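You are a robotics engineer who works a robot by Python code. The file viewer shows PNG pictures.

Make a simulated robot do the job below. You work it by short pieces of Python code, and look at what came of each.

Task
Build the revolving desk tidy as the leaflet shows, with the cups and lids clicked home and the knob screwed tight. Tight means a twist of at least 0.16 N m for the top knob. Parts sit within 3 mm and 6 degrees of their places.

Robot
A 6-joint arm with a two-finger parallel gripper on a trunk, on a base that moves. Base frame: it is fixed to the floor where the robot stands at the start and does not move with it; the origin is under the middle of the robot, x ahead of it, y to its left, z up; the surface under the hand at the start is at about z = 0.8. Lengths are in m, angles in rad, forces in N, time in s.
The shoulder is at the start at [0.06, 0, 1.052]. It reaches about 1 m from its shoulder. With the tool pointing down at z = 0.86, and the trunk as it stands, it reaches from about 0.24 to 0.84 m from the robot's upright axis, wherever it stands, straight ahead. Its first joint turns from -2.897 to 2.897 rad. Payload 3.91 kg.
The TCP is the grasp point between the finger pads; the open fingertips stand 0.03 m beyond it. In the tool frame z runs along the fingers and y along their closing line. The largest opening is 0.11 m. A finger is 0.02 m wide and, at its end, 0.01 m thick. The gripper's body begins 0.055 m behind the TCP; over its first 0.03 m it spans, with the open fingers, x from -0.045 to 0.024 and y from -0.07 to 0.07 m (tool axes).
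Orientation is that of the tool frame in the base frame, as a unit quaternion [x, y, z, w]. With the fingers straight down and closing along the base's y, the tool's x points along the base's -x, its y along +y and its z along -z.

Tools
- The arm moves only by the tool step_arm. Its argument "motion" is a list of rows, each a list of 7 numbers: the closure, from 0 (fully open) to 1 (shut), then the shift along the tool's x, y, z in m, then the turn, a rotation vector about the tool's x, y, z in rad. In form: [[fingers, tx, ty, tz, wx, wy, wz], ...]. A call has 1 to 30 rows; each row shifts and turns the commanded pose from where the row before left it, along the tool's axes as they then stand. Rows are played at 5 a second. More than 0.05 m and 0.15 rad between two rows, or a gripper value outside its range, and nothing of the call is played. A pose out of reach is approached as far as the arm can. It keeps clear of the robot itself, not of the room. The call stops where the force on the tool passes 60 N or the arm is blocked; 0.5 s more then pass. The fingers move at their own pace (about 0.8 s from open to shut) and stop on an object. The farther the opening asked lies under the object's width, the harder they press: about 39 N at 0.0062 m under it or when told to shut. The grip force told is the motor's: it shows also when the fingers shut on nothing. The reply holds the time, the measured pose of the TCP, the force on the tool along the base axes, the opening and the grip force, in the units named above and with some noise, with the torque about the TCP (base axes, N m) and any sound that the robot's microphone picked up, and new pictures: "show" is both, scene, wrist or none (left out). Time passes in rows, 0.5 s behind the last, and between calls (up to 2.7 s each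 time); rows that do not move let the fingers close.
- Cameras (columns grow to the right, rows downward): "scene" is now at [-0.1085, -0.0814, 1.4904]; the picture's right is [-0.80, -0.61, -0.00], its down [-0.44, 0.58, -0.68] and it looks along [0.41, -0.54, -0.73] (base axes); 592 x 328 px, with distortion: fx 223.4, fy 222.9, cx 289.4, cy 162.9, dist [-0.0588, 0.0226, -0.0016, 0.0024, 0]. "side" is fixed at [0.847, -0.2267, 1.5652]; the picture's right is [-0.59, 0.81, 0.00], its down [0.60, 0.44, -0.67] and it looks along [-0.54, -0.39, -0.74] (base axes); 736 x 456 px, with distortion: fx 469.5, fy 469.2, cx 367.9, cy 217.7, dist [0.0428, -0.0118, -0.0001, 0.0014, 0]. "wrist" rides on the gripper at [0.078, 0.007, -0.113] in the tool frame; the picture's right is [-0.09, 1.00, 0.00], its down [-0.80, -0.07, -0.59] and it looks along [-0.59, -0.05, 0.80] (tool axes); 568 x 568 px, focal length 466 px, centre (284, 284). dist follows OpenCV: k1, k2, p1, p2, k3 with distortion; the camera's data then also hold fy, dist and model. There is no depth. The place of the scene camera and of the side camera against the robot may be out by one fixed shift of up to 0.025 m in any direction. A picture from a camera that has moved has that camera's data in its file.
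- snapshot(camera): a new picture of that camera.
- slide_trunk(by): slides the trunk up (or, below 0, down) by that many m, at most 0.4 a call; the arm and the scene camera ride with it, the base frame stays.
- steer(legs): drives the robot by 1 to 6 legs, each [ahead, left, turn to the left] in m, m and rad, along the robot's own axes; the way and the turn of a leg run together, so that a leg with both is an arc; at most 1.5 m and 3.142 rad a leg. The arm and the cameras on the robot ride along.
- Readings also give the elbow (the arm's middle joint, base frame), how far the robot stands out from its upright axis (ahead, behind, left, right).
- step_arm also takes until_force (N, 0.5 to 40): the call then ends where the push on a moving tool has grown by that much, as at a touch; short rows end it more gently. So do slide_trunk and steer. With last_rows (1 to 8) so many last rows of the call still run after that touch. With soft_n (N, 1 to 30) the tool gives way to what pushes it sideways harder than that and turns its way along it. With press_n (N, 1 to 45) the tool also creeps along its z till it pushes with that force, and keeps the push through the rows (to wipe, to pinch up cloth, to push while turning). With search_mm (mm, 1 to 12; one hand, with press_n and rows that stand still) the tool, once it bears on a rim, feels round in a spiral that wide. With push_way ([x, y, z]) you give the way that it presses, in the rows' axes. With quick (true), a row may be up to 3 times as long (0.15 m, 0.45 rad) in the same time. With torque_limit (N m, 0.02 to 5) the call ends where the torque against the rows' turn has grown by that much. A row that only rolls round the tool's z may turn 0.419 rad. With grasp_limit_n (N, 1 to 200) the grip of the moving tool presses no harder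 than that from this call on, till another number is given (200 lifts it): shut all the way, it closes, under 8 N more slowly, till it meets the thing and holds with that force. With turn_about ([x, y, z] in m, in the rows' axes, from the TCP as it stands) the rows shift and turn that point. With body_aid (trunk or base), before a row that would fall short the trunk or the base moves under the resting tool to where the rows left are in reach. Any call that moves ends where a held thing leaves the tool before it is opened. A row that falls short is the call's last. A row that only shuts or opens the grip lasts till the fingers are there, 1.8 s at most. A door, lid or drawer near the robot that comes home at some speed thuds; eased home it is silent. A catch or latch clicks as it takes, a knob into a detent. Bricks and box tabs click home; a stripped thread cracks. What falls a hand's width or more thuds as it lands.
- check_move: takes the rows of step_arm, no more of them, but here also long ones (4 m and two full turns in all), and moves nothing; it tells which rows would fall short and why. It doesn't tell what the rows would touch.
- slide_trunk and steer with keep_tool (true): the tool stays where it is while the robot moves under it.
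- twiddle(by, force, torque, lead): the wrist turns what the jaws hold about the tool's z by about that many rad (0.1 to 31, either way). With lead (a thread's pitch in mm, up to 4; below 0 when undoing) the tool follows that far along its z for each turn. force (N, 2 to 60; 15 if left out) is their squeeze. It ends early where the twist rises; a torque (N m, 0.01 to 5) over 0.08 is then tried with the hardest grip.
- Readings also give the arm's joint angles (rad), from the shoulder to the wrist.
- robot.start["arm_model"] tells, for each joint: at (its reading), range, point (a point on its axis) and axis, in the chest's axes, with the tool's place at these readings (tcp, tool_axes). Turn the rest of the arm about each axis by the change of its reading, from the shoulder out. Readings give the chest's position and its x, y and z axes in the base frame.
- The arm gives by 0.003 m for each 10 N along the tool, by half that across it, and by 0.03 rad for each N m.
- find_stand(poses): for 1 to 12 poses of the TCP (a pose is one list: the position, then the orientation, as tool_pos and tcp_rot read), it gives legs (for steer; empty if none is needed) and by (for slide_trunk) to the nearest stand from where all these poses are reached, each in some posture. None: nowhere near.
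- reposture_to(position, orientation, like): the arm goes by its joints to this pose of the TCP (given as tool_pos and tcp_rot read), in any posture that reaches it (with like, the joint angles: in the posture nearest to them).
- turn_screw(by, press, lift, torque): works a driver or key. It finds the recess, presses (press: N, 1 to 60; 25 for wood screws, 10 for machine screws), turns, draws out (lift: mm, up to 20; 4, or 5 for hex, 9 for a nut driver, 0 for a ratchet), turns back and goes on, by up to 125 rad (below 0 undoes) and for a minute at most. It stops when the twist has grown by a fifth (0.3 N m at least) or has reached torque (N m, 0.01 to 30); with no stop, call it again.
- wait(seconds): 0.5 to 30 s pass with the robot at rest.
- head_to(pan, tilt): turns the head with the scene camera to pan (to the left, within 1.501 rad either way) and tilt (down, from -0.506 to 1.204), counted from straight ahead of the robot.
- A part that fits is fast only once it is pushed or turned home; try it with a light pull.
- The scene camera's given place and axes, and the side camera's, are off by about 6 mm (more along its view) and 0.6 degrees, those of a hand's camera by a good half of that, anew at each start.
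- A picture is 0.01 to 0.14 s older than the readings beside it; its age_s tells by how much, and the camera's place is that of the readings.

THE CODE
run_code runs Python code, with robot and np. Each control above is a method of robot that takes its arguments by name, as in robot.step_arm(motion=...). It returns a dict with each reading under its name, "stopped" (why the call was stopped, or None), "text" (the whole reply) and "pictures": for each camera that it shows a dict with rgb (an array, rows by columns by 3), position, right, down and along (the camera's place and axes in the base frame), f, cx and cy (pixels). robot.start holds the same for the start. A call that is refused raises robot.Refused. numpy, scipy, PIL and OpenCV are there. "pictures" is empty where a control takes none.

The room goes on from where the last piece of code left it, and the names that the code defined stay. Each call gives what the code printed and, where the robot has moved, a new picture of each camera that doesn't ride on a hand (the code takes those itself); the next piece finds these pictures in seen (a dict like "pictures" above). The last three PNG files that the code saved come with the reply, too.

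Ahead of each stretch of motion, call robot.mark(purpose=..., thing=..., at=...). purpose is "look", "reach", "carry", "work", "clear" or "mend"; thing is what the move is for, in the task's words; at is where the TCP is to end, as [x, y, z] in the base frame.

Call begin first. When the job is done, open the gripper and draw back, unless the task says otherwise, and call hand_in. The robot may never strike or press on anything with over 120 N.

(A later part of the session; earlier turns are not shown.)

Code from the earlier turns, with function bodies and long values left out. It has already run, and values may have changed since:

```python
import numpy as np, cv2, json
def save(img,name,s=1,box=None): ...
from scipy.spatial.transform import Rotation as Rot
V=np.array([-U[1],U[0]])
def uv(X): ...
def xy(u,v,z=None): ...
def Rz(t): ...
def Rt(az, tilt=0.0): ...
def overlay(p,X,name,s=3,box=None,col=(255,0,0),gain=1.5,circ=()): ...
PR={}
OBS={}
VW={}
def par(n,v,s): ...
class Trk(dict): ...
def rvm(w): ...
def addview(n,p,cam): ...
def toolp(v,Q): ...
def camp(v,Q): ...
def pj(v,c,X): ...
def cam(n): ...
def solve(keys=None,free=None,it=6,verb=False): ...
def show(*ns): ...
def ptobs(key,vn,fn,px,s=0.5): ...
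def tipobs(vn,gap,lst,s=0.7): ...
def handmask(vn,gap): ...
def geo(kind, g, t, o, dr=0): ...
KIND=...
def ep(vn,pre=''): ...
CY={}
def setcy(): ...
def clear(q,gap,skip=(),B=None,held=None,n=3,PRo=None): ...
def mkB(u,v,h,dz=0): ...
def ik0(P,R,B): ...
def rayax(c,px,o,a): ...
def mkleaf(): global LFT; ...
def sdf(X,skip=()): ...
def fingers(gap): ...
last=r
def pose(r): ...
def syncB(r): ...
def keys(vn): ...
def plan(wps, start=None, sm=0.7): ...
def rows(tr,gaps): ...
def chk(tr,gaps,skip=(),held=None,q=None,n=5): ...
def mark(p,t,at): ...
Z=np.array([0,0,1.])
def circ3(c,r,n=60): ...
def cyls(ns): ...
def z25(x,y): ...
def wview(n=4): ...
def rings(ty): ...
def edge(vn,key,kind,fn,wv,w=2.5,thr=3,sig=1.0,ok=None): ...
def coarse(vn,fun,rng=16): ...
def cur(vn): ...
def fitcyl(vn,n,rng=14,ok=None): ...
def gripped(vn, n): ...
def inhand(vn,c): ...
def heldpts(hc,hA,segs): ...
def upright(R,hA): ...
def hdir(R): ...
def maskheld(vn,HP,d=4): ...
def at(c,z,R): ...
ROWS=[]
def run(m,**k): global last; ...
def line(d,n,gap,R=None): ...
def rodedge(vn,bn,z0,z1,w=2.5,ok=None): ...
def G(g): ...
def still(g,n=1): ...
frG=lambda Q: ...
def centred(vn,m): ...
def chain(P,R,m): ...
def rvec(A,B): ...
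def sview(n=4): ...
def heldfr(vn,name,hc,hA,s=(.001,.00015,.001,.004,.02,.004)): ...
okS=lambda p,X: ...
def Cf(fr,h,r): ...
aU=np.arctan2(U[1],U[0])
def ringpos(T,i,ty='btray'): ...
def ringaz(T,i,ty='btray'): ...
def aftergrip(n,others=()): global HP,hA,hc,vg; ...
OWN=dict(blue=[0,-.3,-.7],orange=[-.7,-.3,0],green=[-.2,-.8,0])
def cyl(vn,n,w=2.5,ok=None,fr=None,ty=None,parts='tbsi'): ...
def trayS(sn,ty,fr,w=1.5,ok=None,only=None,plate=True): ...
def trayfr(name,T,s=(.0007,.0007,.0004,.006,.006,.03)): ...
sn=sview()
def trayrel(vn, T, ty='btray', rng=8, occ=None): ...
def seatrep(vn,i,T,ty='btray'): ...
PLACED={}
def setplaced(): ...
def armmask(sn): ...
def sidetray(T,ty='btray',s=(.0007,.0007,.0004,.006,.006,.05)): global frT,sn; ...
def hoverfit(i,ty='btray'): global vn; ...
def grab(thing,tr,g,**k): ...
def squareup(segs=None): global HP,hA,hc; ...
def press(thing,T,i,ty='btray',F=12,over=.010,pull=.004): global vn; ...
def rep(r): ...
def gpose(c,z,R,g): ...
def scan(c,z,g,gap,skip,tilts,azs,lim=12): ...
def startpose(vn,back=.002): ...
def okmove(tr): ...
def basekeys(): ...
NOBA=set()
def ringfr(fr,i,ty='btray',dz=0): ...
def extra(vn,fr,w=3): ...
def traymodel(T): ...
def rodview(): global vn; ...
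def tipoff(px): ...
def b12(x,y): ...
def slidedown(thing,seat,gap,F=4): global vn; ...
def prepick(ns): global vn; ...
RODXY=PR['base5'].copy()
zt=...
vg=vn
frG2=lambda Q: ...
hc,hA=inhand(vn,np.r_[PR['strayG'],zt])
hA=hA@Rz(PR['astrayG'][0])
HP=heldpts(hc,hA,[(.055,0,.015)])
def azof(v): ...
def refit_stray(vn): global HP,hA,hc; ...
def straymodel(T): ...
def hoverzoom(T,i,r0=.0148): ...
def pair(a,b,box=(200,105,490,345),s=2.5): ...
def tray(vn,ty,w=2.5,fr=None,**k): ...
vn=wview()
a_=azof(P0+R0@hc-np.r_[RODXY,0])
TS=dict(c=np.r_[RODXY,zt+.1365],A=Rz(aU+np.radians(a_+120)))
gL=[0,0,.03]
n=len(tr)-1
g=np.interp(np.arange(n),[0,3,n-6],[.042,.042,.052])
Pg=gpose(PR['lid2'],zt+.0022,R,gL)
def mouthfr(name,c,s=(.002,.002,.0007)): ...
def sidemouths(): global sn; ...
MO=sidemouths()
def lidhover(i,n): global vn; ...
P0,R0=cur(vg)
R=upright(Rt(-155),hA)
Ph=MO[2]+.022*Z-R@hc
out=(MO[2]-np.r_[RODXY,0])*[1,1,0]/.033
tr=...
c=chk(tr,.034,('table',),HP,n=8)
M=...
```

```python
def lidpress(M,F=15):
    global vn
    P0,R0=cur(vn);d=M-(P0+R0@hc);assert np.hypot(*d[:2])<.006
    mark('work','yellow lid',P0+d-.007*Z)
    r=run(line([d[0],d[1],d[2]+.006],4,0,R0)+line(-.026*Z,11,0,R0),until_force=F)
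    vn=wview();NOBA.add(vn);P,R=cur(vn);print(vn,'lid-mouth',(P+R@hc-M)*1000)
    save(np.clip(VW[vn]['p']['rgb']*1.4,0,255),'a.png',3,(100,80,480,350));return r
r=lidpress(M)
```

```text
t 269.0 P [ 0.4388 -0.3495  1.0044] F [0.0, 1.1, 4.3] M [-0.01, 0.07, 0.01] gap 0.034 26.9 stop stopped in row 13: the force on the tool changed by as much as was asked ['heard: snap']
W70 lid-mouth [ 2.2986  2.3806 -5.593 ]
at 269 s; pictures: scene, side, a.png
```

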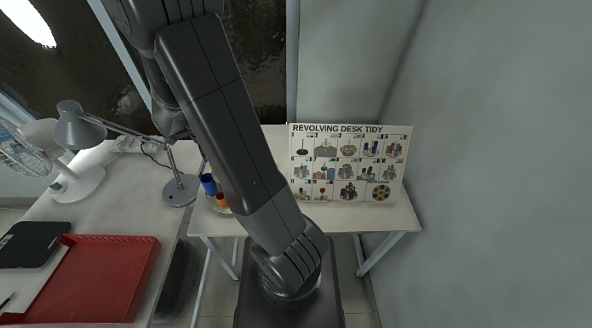

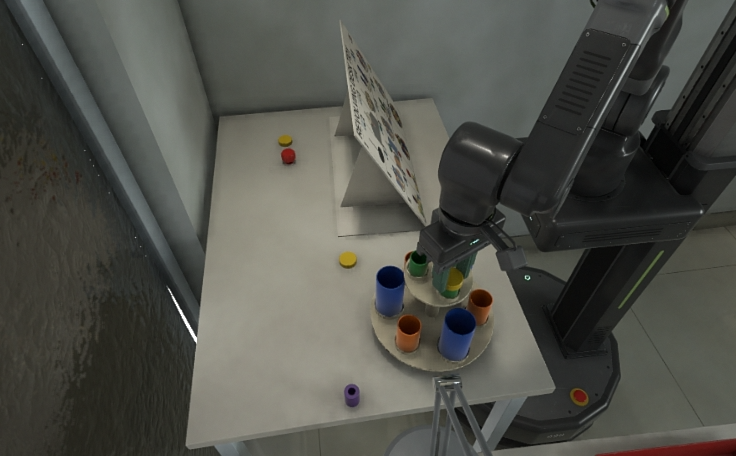

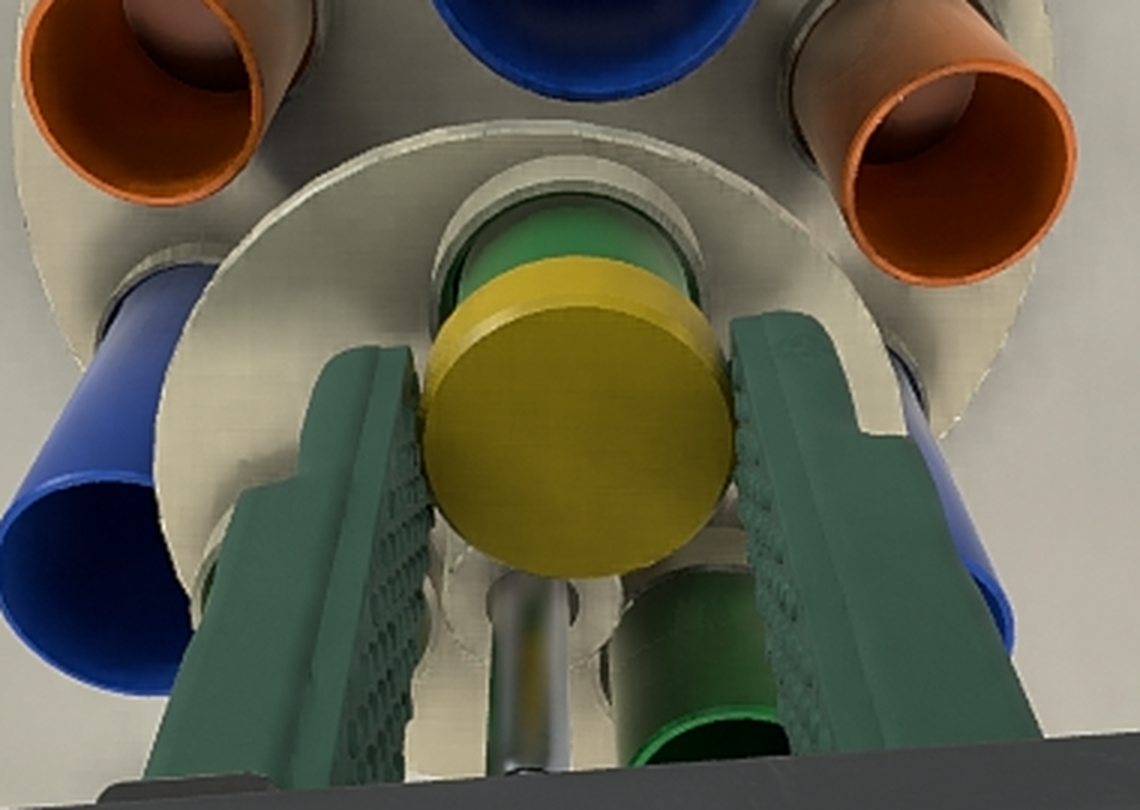

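```python
import inspect
save(VW['W70']['p']['rgb'],'a.png',1.5)
```

```text
at 269 s; pictures: a.png
```

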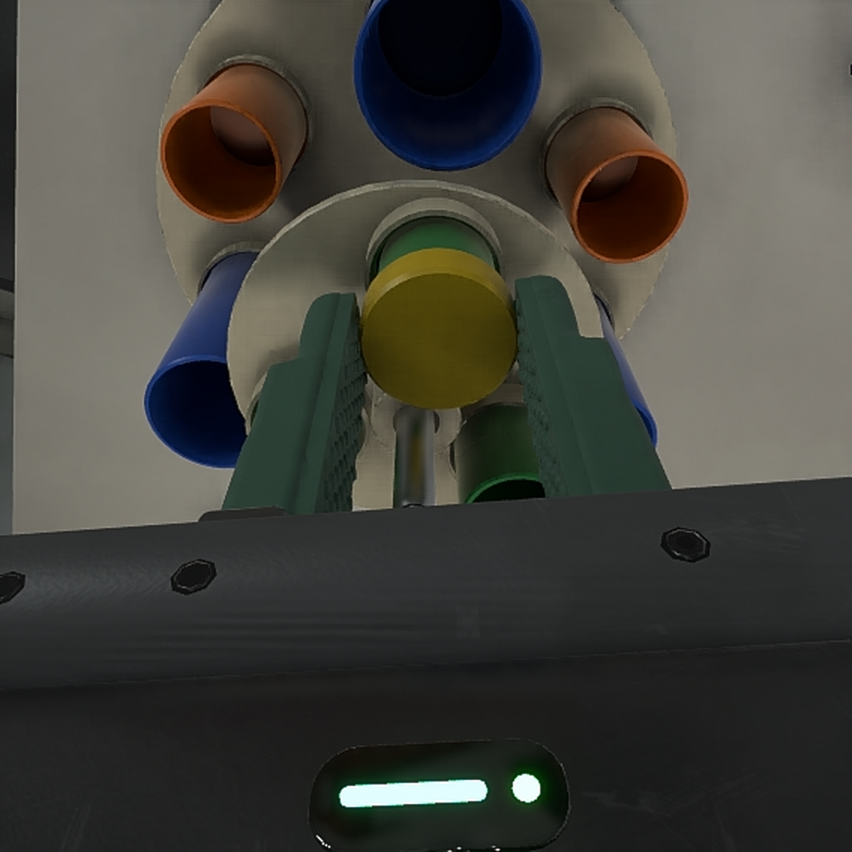

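```python
vb=vn;P0,R0=cur(vn);M=PR['MW69'].copy();d=M-(P0+R0@hc);print(d*1000,hc*1000)
mv=np.array([d[0]*.8,d[1]*.8,.005])
mark('work','yellow lid',P0+mv)
r=run(line(mv,3,0,R0),until_force=9)
vn=wview();NOBA.add(vn);P,R=cur(vn);print(vn,(P+R@hc-M)*1000)
pair(vb,vn,(140,100,430,340))
```

```text
[-2.2986 -2.3806  5.593 ] [-0.0441  0.     31.8666]
t 270.0 P [ 0.4376 -0.351   1.0083] F [2.1, 2.1, -1.1] M [0.11, -0.13, -0.02] gap 0.0342 26.8 stop  []
W71 [ 0.8584  1.0784 -1.8596]
at 270 s; pictures: scene, side, a.png
```

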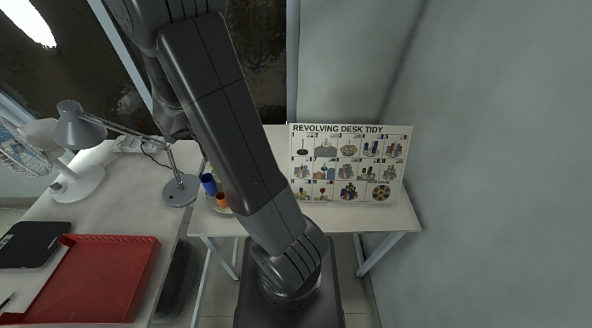

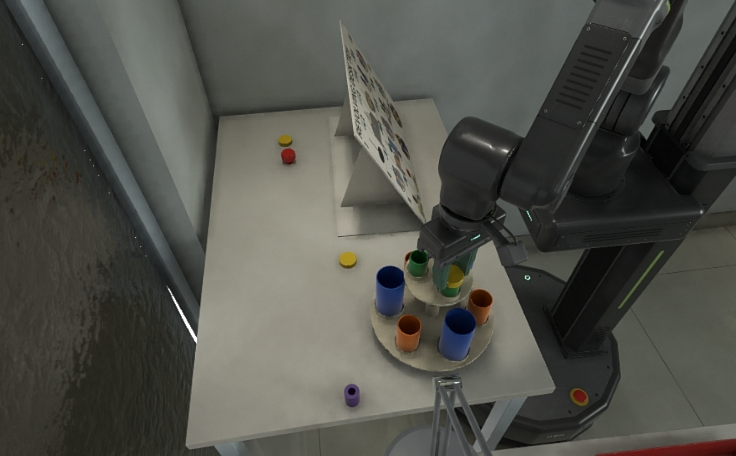

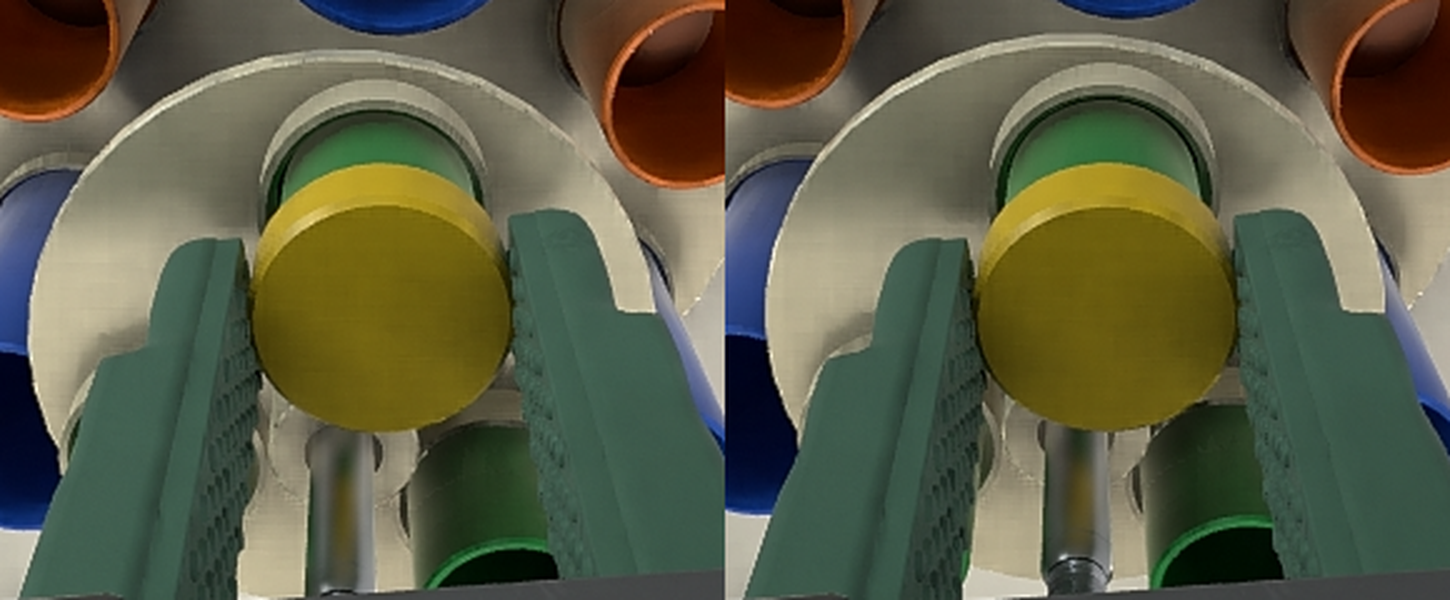

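```python
vb=vn;P0,R0=cur(vn);d=M-(P0+R0@hc)
mv=np.array([d[0]*.3,d[1]*.3,.0042])
mark('work','yellow lid',P0+mv)
r=run(line(mv,2,0,R0),until_force=9)
vn=wview();NOBA.add(vn);P,R=cur(vn);print(vn,(P+R@hc-M)*1000)
pair(vb,vn,(140,100,430,340))
save(np.clip(np.concatenate([VW[v]['p']['rgb'][100:340,140:430] for v in('W69','W70')],1)*1.5,0,255),'b.png',2.5)
```

```text
t 270.8 P [ 0.435  -0.3531  1.0131] F [1.0, 2.5, 1.1] M [0.13, -0.08, 0.02] gap 0.0339 26.6 stop  []
W72 [-0.2785 -0.241   2.8071]
at 271 s; pictures: scene, side, a.png, b.png
```

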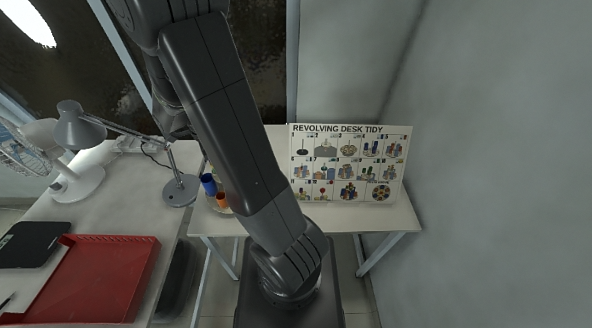

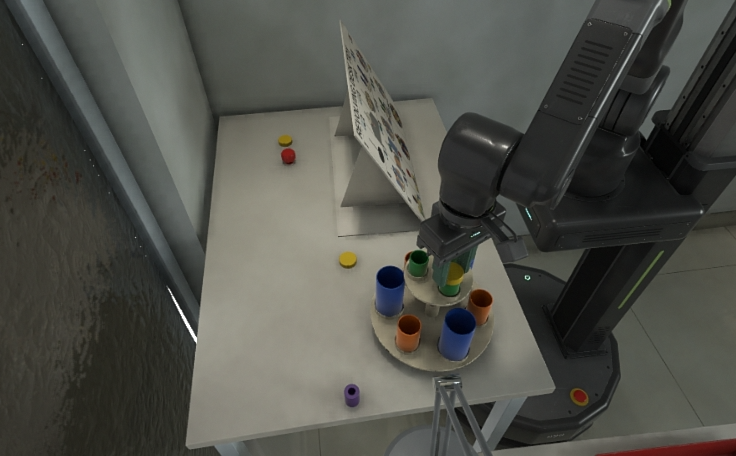

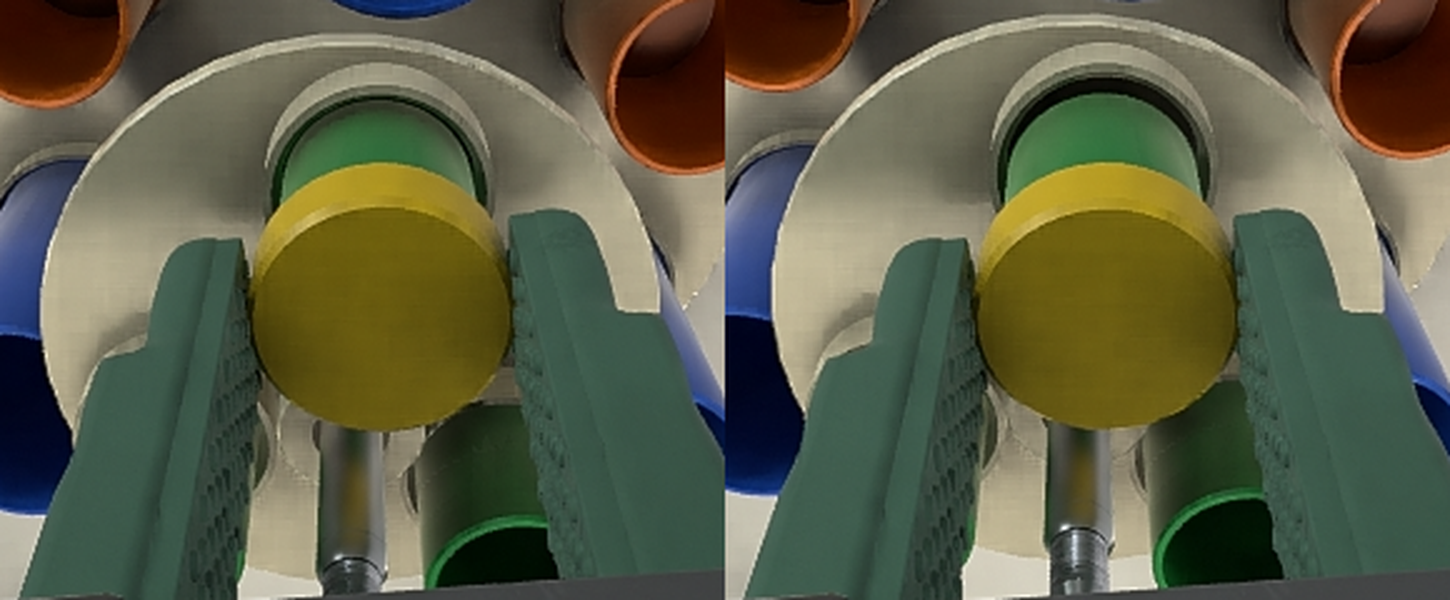

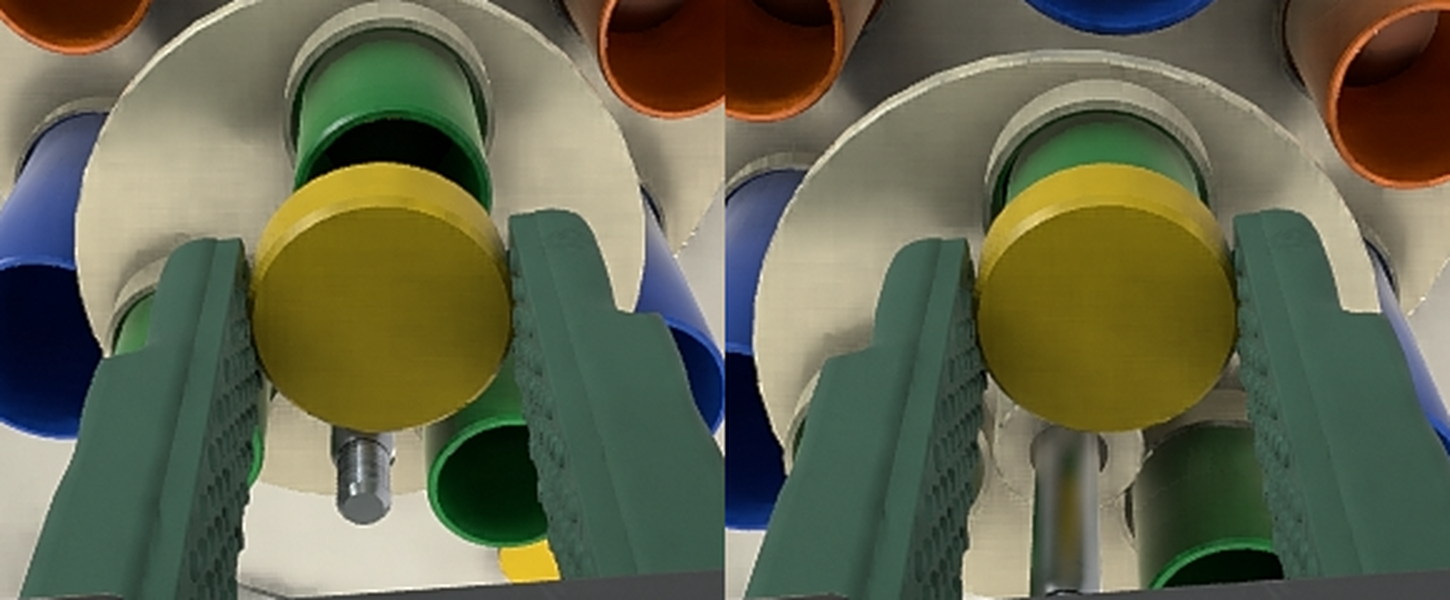

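```python
vb=vn;P0,R0=cur(vn)
mv=np.array([.0005,.0005,-.0072])
mark('work','yellow lid',P0+mv)
r=run(line(mv,3,0,R0),until_force=4)
vn=wview();NOBA.add(vn);P,R=cur(vn);print(vn,(P+R@hc-M)*1000)
pair(vb,vn,(140,100,430,340))
PLACED['lid2']=('stray',2);setplaced()
print(list(CY))
for n in('lid3','lid1'):
    print(n,uv(PR[n]));scan(PR[n],zt+.0022,gL,.052,(n,'table'),[0,6,12],range(-180,180,15))
```

```text
t 271.7 P [ 0.4368 -0.3534  1.0061] F [1.8, 2.6, 0.1] M [0.12, -0.12, -0.01] gap 0.0339 26.1 stop  []
W73 [ 0.6361  0.231  -5.2127]
['lid1', 'lid3', 'purple', 'base', 'rod', 'dome', 'knob', 'washer', 'btray', 'btray.h', 'blue1', 'blue2', 'blue3', 'or1', 'or2', 'or3', 'dark', 'teal', 'stray', 'stray.h', 'gr3', 'gr1', 'gr2', 'lid2']
lid3 [0.6999 0.4136]
  tilt 0  -180:35 -165:35 -150:35 -135:34 -120:24fing-knob -105:18fing-knob -90:17fing-knob -75:18fing-knob -60:17fing-knob -45:23fing-knob -30:33 -15:32 0:31 15:30 30:33 45:34 75:18fing-knob 90:17fing-knob 105:18fing-knob 120:17fing-knob 135:23fing-knob 150:33 165:35
  tilt 6  -180:32 -165:31 -150:30 -135:30 -120:26 -105:19fing-knob -90:17fing-knob -75:18fing-knob -60:16fing-knob -45:20fing-knob -30:29 -15:34 0:35 15:34 30:34 45:30 75:16fing-knob 90:17fing-knob 105:18fing-knob 120:19fing-knob 135:26 150:35 165:34
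  tilt 12  -180:27 -165:25 -150:23arm-leaflet -135:22arm-leaflet -120:21arm-leaflet -105:21fing-knob -90:18fing-knob -75:18fing-knob -60:14fing-knob -45:17fing-knob -30:25 -15:30 0:29 15:26 30:24arm-leaflet 45:24arm-leaflet 75:14fing-knob 90:17fing-knob 105:18fing-knob 120:20fing-knob 135:28 150:35 165:30
lid1 [0.3028 0.3024]
  tilt 0  -180:25 -165:25 -150:26 -135:26 -120:26 -105:26 -90:26 -75:23cam-leaflet -15:22cam-leaflet 0:25 15:25 30:25 45:25 60:25 75:25 90:25 120:25 135:25 150:25 165:25
  tilt 6  -150:16arm-leaflet -135:22arm-leaflet -120:28 -105:28 -90:29 -75:27 -15:22cam-leaflet 0:35 15:43 30:38 45:32 60:29 75:23arm-leaflet 90:17arm-leaflet
  tilt 12  -150:17arm-leaflet -135:28 -120:28 -105:28 -90:29 -75:28 -60:17cam-leaflet -45:18cam-leaflet -30:16cam-leaflet -15:22cam-leaflet 0:26 15:19arm-gr3 30:19arm-gr3 45:28(q6 0.3) 60:29(q6 0.2) 75:28(q6 0.1) 90:16arm-leaflet(q6 0.1)
at 272 s; pictures: scene, side, a.png
```

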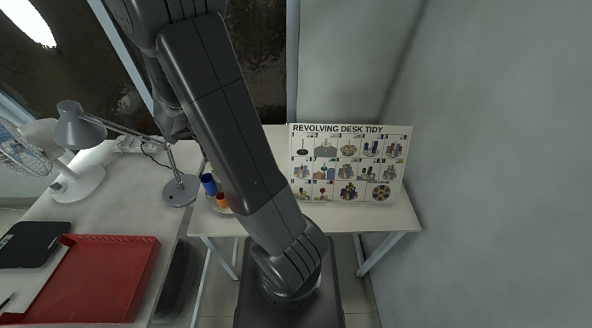

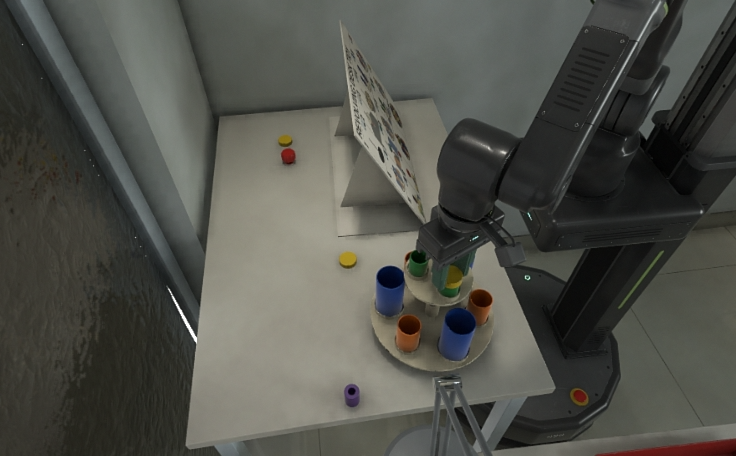

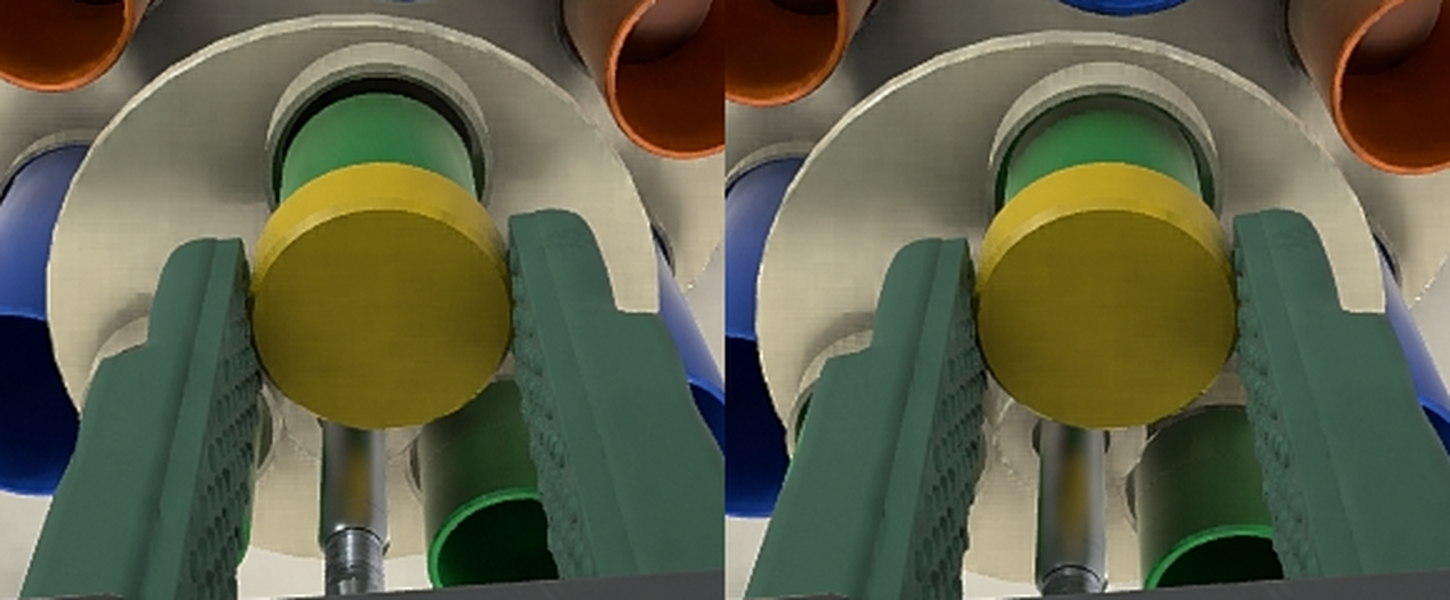

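```python
P0,R0=cur(vn);n='lid3';R=Rt(-150,0);Pg=gpose(PR[n],zt+.0022,R,gL)
print(uv(P0),uv(Pg),Pg)
tr=plan([(P0+.085*Z,R0,.15),(xy(.27,.37,1.11),R,.23),(xy(.64,.425,1.04),R,.23),(Pg+.11*Z,R,.2),(Pg+.035*Z,R,.13)],(P0,R0),sm=.6)
g=np.interp(np.arange(len(tr)-1),[0,4,8],[.048,.048,.052]);g[g>.0485]=.052
chk(tr,g,('lid2','gr2','lid3'),n=8);okmove(tr)
```

```text
[0.1173 0.1639 1.0066] [0.6999 0.4136 0.8316] [ 0.1971 -0.9385  0.8316]
rows 26 ikerr 0.0000 maxdq 0.11 minq6 0.80 q [ 0.41  1.23  0.88 -0.    1.03  0.61] [(16, 'fing-gr1', 0), (20, 'fing-stray.h', 0), (21, 'fing-rod', 0), (27, 'fing-stray', 0), (29, 'fing-gr3', 0), (37, 'fing-table', 25), (43, 'fing-teal', 0), (45, 'fing-knob', 24)]
every row is in reach
at 272 s; pictures: scene, side
```

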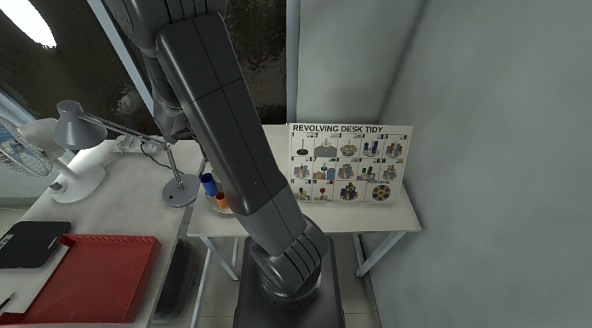

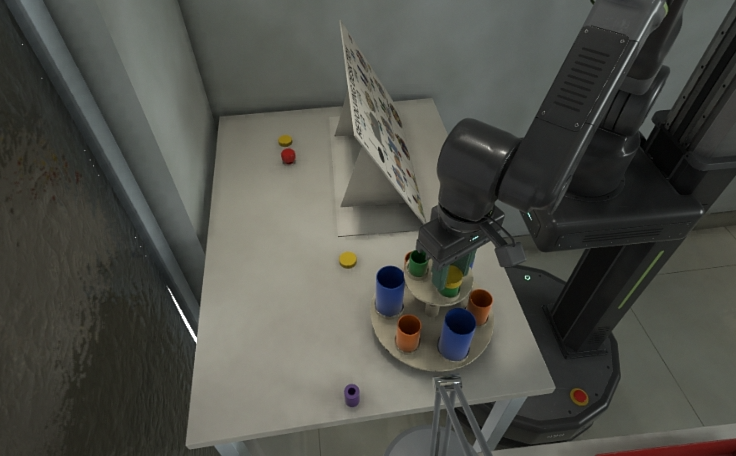

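```python
mark('clear','yellow lid',P0);r=run(still(.050))
mark('reach','yellow lid',Pg);r=run(rows(tr,.050))
prepick([n]);MO=sidemouths()
save(np.clip(VW[sn]['p']['rgb']*1.4,0,255),'a.png',6,(360,230,510,380))
```

```text
t 272.6 P [ 0.4357 -0.3547  1.0053] F [0.5, -0.1, -0.6] M [-0.03, -0.02, -0.02] gap 0.0498 0.1 stop  ['mean force: [0.98, 1.22, 0.54]']
t 278.7 P [ 0.1975 -0.9418  0.8652] F [-0.8, 0.0, -0.8] M [0.0, 0.02, 0.01] gap 0.0498 0.1 stop  []
W74 [array([-1.5,  0.5])]
rms 0.2625644278347979 161
vW74 [ 0.61 -0.03  0.28 -0.07 -0.12 -0.01] +- [0.13 0.17 0.39 0.99 0.99 1.  ]
gr3 1 az 68.3 r 33.8 z 180.3
gr1 0 az -47.4 r 35.3 z 180.3
at 279 s; pictures: scene, side, b.png, a.png
```

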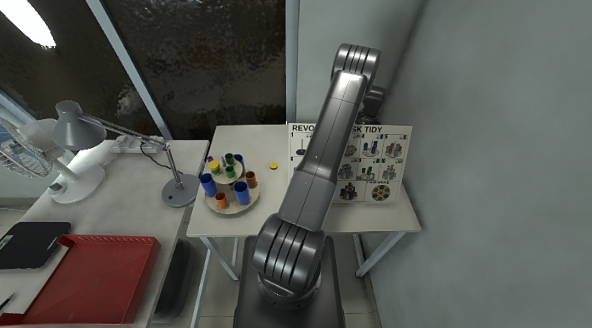

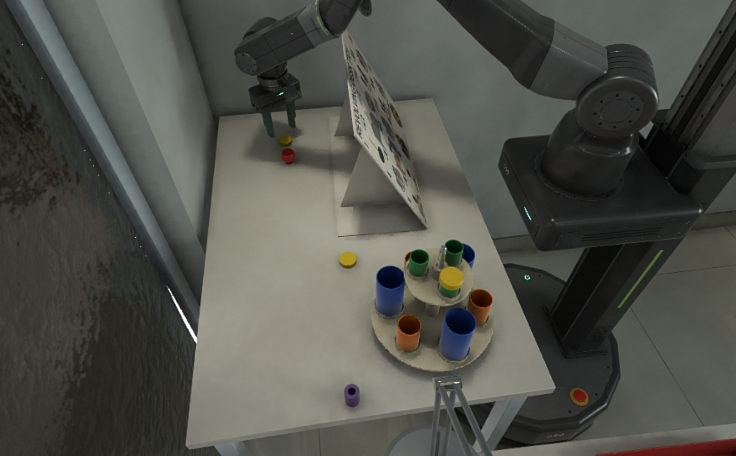

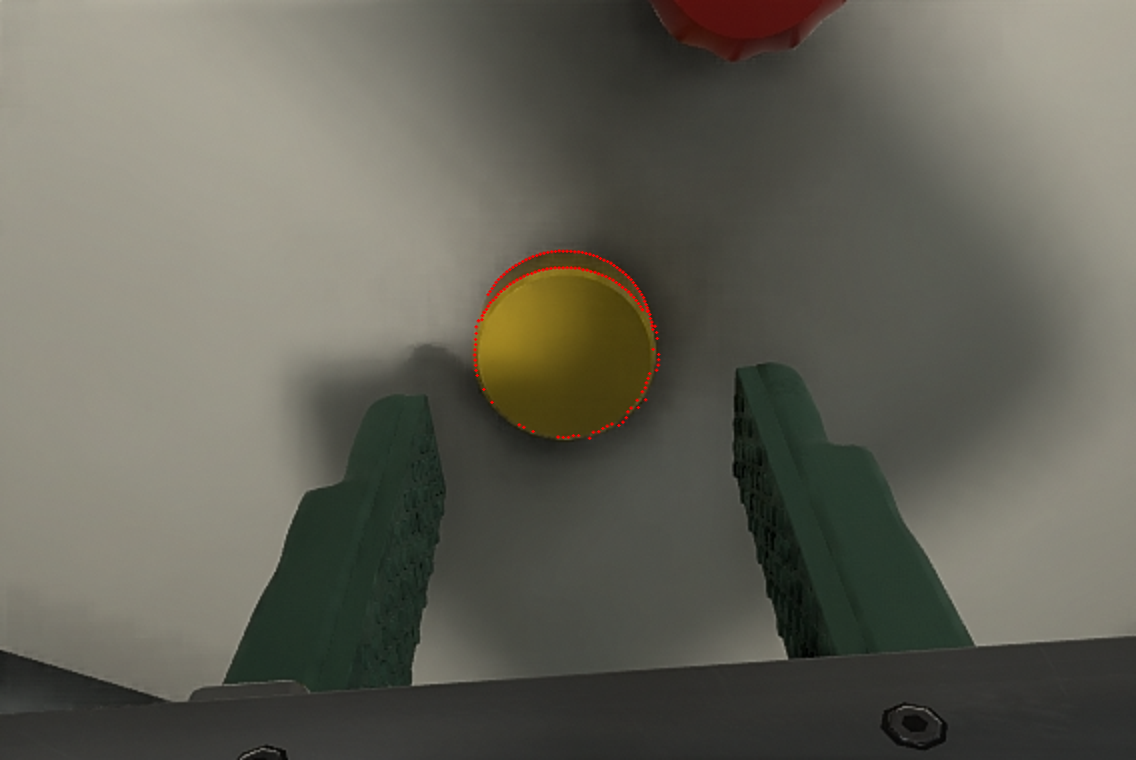

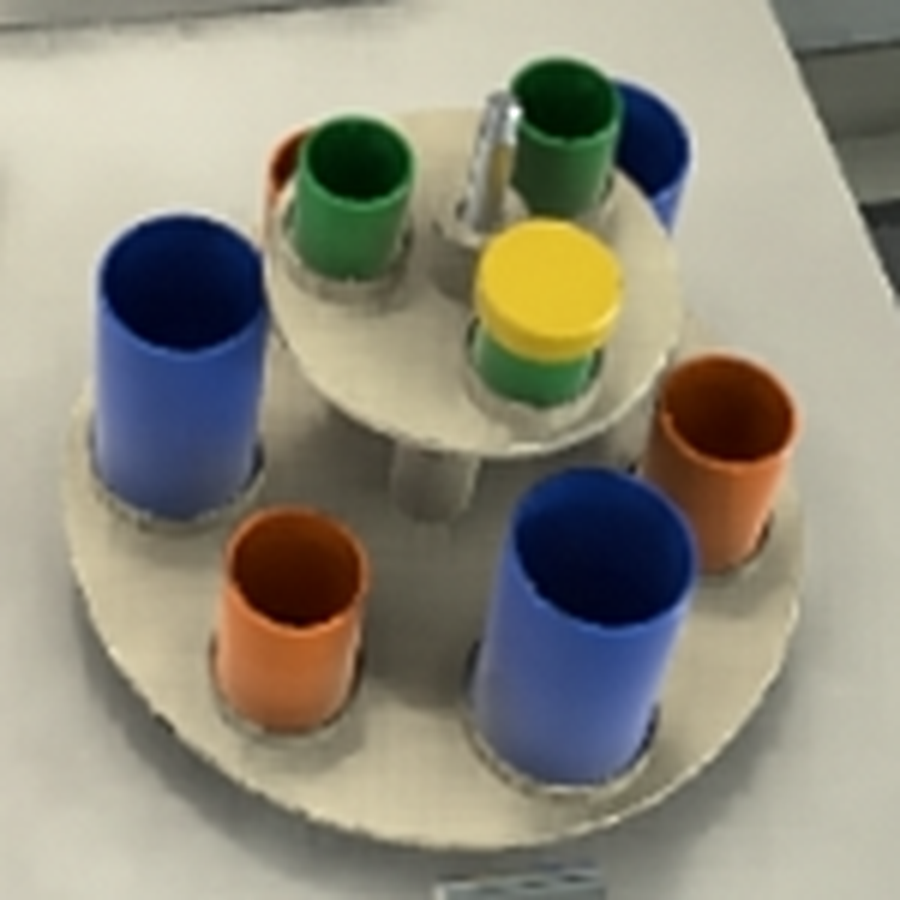

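```python
tr=plan([(Pg,R,.06)],cur(vn),sm=.4);g=np.full(len(tr)-1,.050);chk(tr,g,(n,'table'))
r=grab('yellow lid',tr,g,grasp_limit_n=30);aftergrip(n);squareup();print(hc,hA)
```

```text
rows 6 ikerr 0.0000 maxdq 0.02 minq6 0.99 q [ 0.41  1.28  0.87 -0.    0.99  0.62] [(35, 'arm-leaflet', 5), (44, 'fing-knob', 3), (61, 'body-knob', 5), (78, 'body-lid3', 5), (87, 'body-table', 5)]
t 281.0 P [ 0.1965 -0.9383  0.8305] F [-0.1, 1.2, 3.3] M [-0.02, -0.01, -0.01] gap 0.0344 20.8 stop  ['mean force: [0.0, 0.41, 2.53]']
W75 shift [1. 5.]
rms 0.18463402353135827 131
moved [-1.6876 -1.3671]
hc [-1.6098  0.0175 32.9441] [-0.0033 -0.0017 -1.    ]
[-0.0016  0.      0.0329] [[ 0.2682  0.9633 -0.0033]
 [ 0.9633 -0.2682 -0.    ]
 [-0.0009 -0.0032 -1.    ]]
at 281 s; pictures: scene, side, a.png
```

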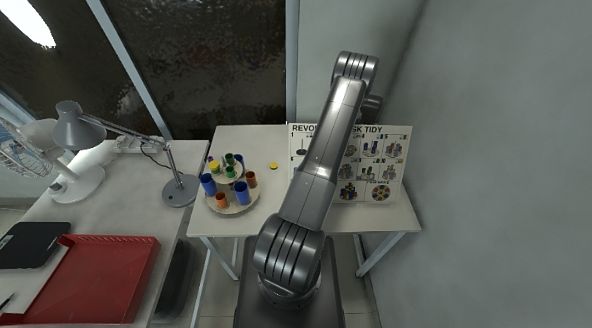

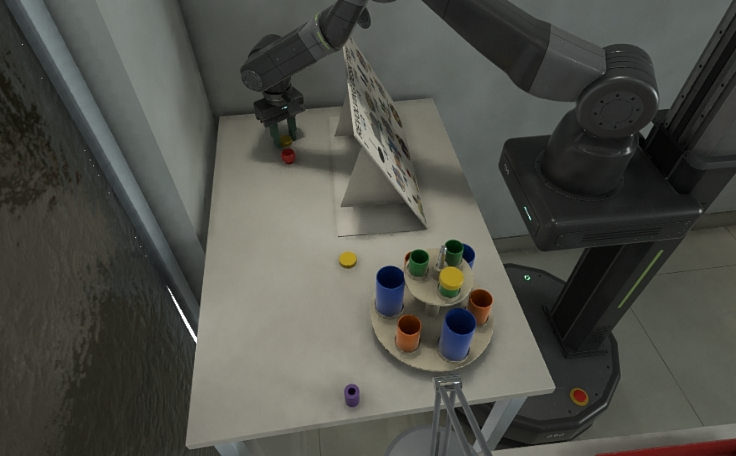

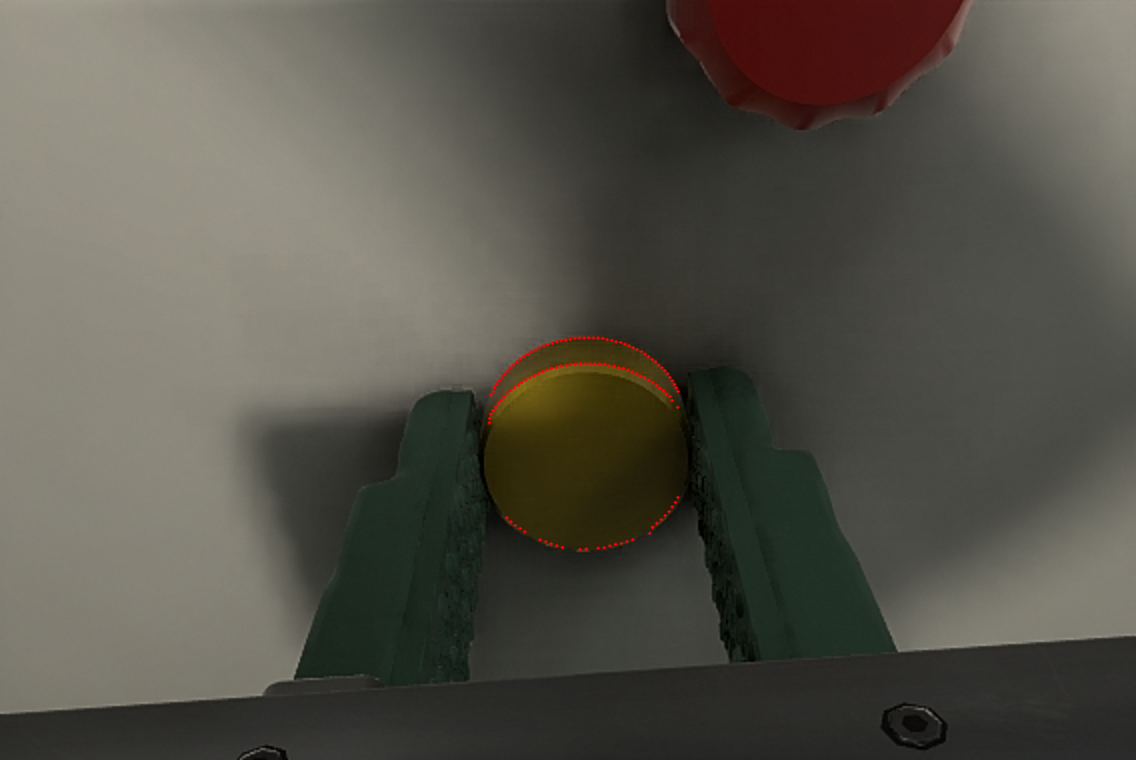

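```python
P0,R0=cur(vn);i=0;R=upright(Rt(-55,0),hA);Ph=MO[i]+.022*Z-R@hc
tr=plan([(P0+.11*Z,R0,.16),(xy(.64,.425,1.04),Rt(-140),.22),(xy(.27,.37,1.12),Rt(-85),.23),(Ph+.07*Z,R,.2),(Ph,R,.12)],(P0,R0),sm=.6)
c=chk(tr,.0344,('table',),HP,n=8)
if c>=12 and okmove(tr):
    mark('carry','yellow lid',Ph-.026*Z);r=run(rows(tr,0));M=lidhover(i,n)
```

```text
rows 27 ikerr 0.0000 maxdq 0.10 minq6 0.82 q [-0.74  0.41  1.91 -0.    0.82  0.11] [(14, 'held-rod', 25), (22, 'held-gr1', 26), (25, 'fing-gr1', 26), (25, 'fing-rod', 25), (31, 'held-lid2', 26), (32, 'fing-lid2', 26), (35, 'held-gr3', 26), (36, 'fing-gr2', 26)]
every row is in reach
t 286.9 P [ 0.3817 -0.3719  1.009 ] F [-4.3, -2.6, 44.0] M [-0.69, 0.1, -0.04] gap 0.0342 26.9 stop  []
W76 None
Traceback (most recent call last):
  File "code109", line 5, in <module>
    mark('carry','yellow lid',Ph-.026*Z);r=run(rows(tr,0));M=lidhover(i,n)
                                                             ~~~~~~~~^^^^^
  File "code96", line 9, in lidhover
    print(vn,coarse(vn,f,14));solve(keys(vn),['M'+vn]);f();solve(keys(vn),['M'+vn],verb=True);M=PR['M'+vn].copy();P,R=cur(vn)
                              ~~~~~^^^^^^^^^^^^^^^^^^^
  File "code7", line 48, in solve
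    if np.abs(d).max()<5e-6: break
       ~~~~~~~~~~~~~^^
ValueError: zero-size array to reduction operation maximum which has no identity
at 287 s; pictures: scene, side
```

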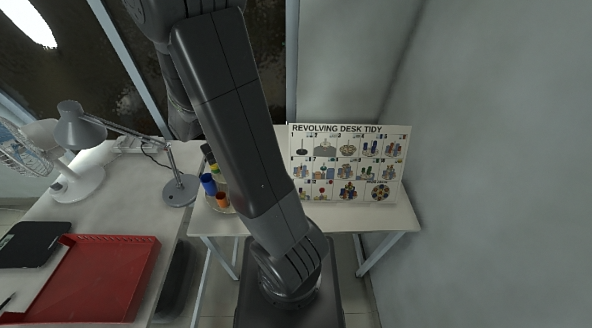

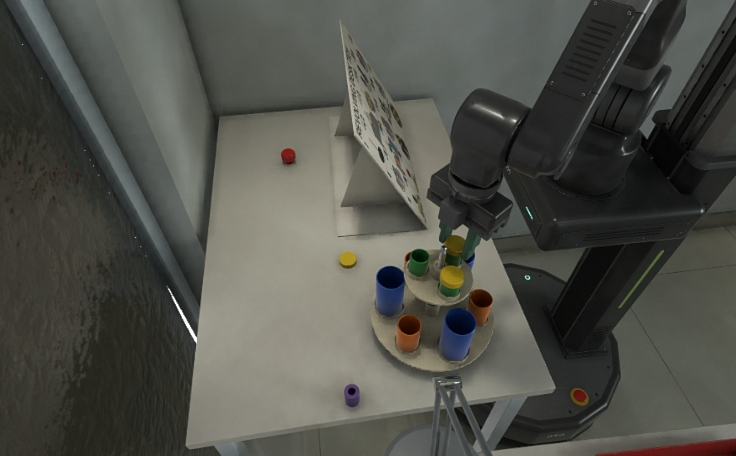

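```python
print(last['text']);print('planned',Ph,'tr end',tr[-1][0],'start',P0,ROWS[-2][2][0],ROWS[-2][3][0]);print(last['cp'][0],Rot.from_matrix(R.T@last['cp'][1]).as_rotvec())
print(np.round(np.array(ROWS[-1][0]),4))
save(np.clip(VW[vn]['p']['rgb']*1.4,0,255),'a.png',2,(0,0,568,380))
save(np.clip(np.asarray(seen['side']['rgb'])*1.4,0,255),'b.png',6,(360,200,520,380))
```

```text
clock: 286.9
tool_pos: [0.3817, -0.3719, 1.009]
tcp_rot: [0.095, 0.995, -0.014, 0.007]
ft_force: [-4.3, -2.6, 44.0]
moment: [-0.69, 0.1, -0.04]
finger_gap: 0.0342
gripper_force: 26.9
joint angles: [-0.764, 0.475, 0.0, 1.946, -0.044, 0.712, 0.173]
elbow: [0.1826, -0.2924, 1.5155]
joints allow a turn about the tool's z of: [2.793, -3.142]
trunk travel left (down, up): [-0.525, 0.015]
robot x, y, heading: [-0.0094, -0.2387, -0.814]
stands out: [0.415, 0.28, 0.303, 0.28]
chest position: [-0.0112, -0.2387, 1.1085]
chest axes: [[0.6848, -0.7287, 0.0017], [0.7287, 0.6848, 0.0007], [-0.0017, 0.0007, 1.0]]
head pan, tilt: [-0.002, 0.852]
planned [ 0.3824 -0.3768  1.0347] tr end [ 0.3824 -0.3768  1.0347] start [ 0.1995 -0.9411  0.8678] [ 0.1959 -0.9383  0.8318] [ 0.1965 -0.9383  0.8305]
[ 0.383  -0.3736  1.0108] [ 0.0283 -0.0143  0.0104]
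[[ 1.      0.      0.     -0.0052  0.      0.      0.    ]
 [ 1.      0.      0.     -0.0147  0.      0.      0.    ]
 [ 1.      0.0001  0.     -0.0242  0.      0.      0.    ]
 [ 1.      0.0007  0.0005 -0.0303  0.     -0.     -0.0024]
 [ 1.      0.0068  0.0052 -0.0303  0.0001 -0.0003 -0.0238]
 [ 1.      0.014   0.0111 -0.0297  0.0002 -0.0006 -0.0499]
 [ 1.      0.0242  0.0176 -0.0244  0.0002 -0.0007 -0.082 ]
 [ 1.      0.0299  0.0218 -0.0179  0.0001 -0.0004 -0.0986]
 [ 1.      0.0327  0.0254 -0.0115  0.     -0.0001 -0.1073]
 [ 1.      0.0316  0.0292 -0.0092 -0.     -0.     -0.1105]
 [ 1.      0.0282  0.0325 -0.0092 -0.     -0.     -0.1105]
 [ 1.      0.0245  0.0354 -0.0092 -0.     -0.     -0.1105]
 [ 1.      0.0204  0.0379 -0.0092 -0.     -0.     -0.1105]
 [ 1.      0.0161  0.0399 -0.0092 -0.     -0.     -0.1105]
 [ 1.      0.0134  0.0393 -0.0084 -0.     -0.     -0.1085]
 [ 1.      0.0175  0.0322 -0.005  -0.0001 -0.0002 -0.0999]
 [ 1.      0.0239  0.026  -0.0014 -0.0001 -0.0003 -0.0909]
 [ 1.      0.0307  0.0219  0.0019 -0.0001 -0.0005 -0.0829]
 [ 1.      0.0303  0.0235  0.0024 -0.0001 -0.0005 -0.0816]
 [ 1.      0.0283  0.0259  0.0023 -0.0001 -0.0005 -0.0816]
 [ 1.      0.0258  0.0278  0.0025 -0.0001 -0.0005 -0.0808]
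 [ 1.      0.0181  0.023   0.0071 -0.0001 -0.0004 -0.0623]
 [ 1.      0.0099  0.0142  0.0134 -0.0001 -0.0002 -0.0369]
 [ 1.      0.003   0.0045  0.0196 -0.     -0.0001 -0.0114]
 [ 1.      0.0001  0.      0.0179  0.      0.      0.    ]
 [ 1.      0.      0.      0.0109  0.      0.      0.    ]
 [ 1.      0.      0.      0.0039  0.      0.      0.    ]]
at 287 s; pictures: a.png, b.png
```

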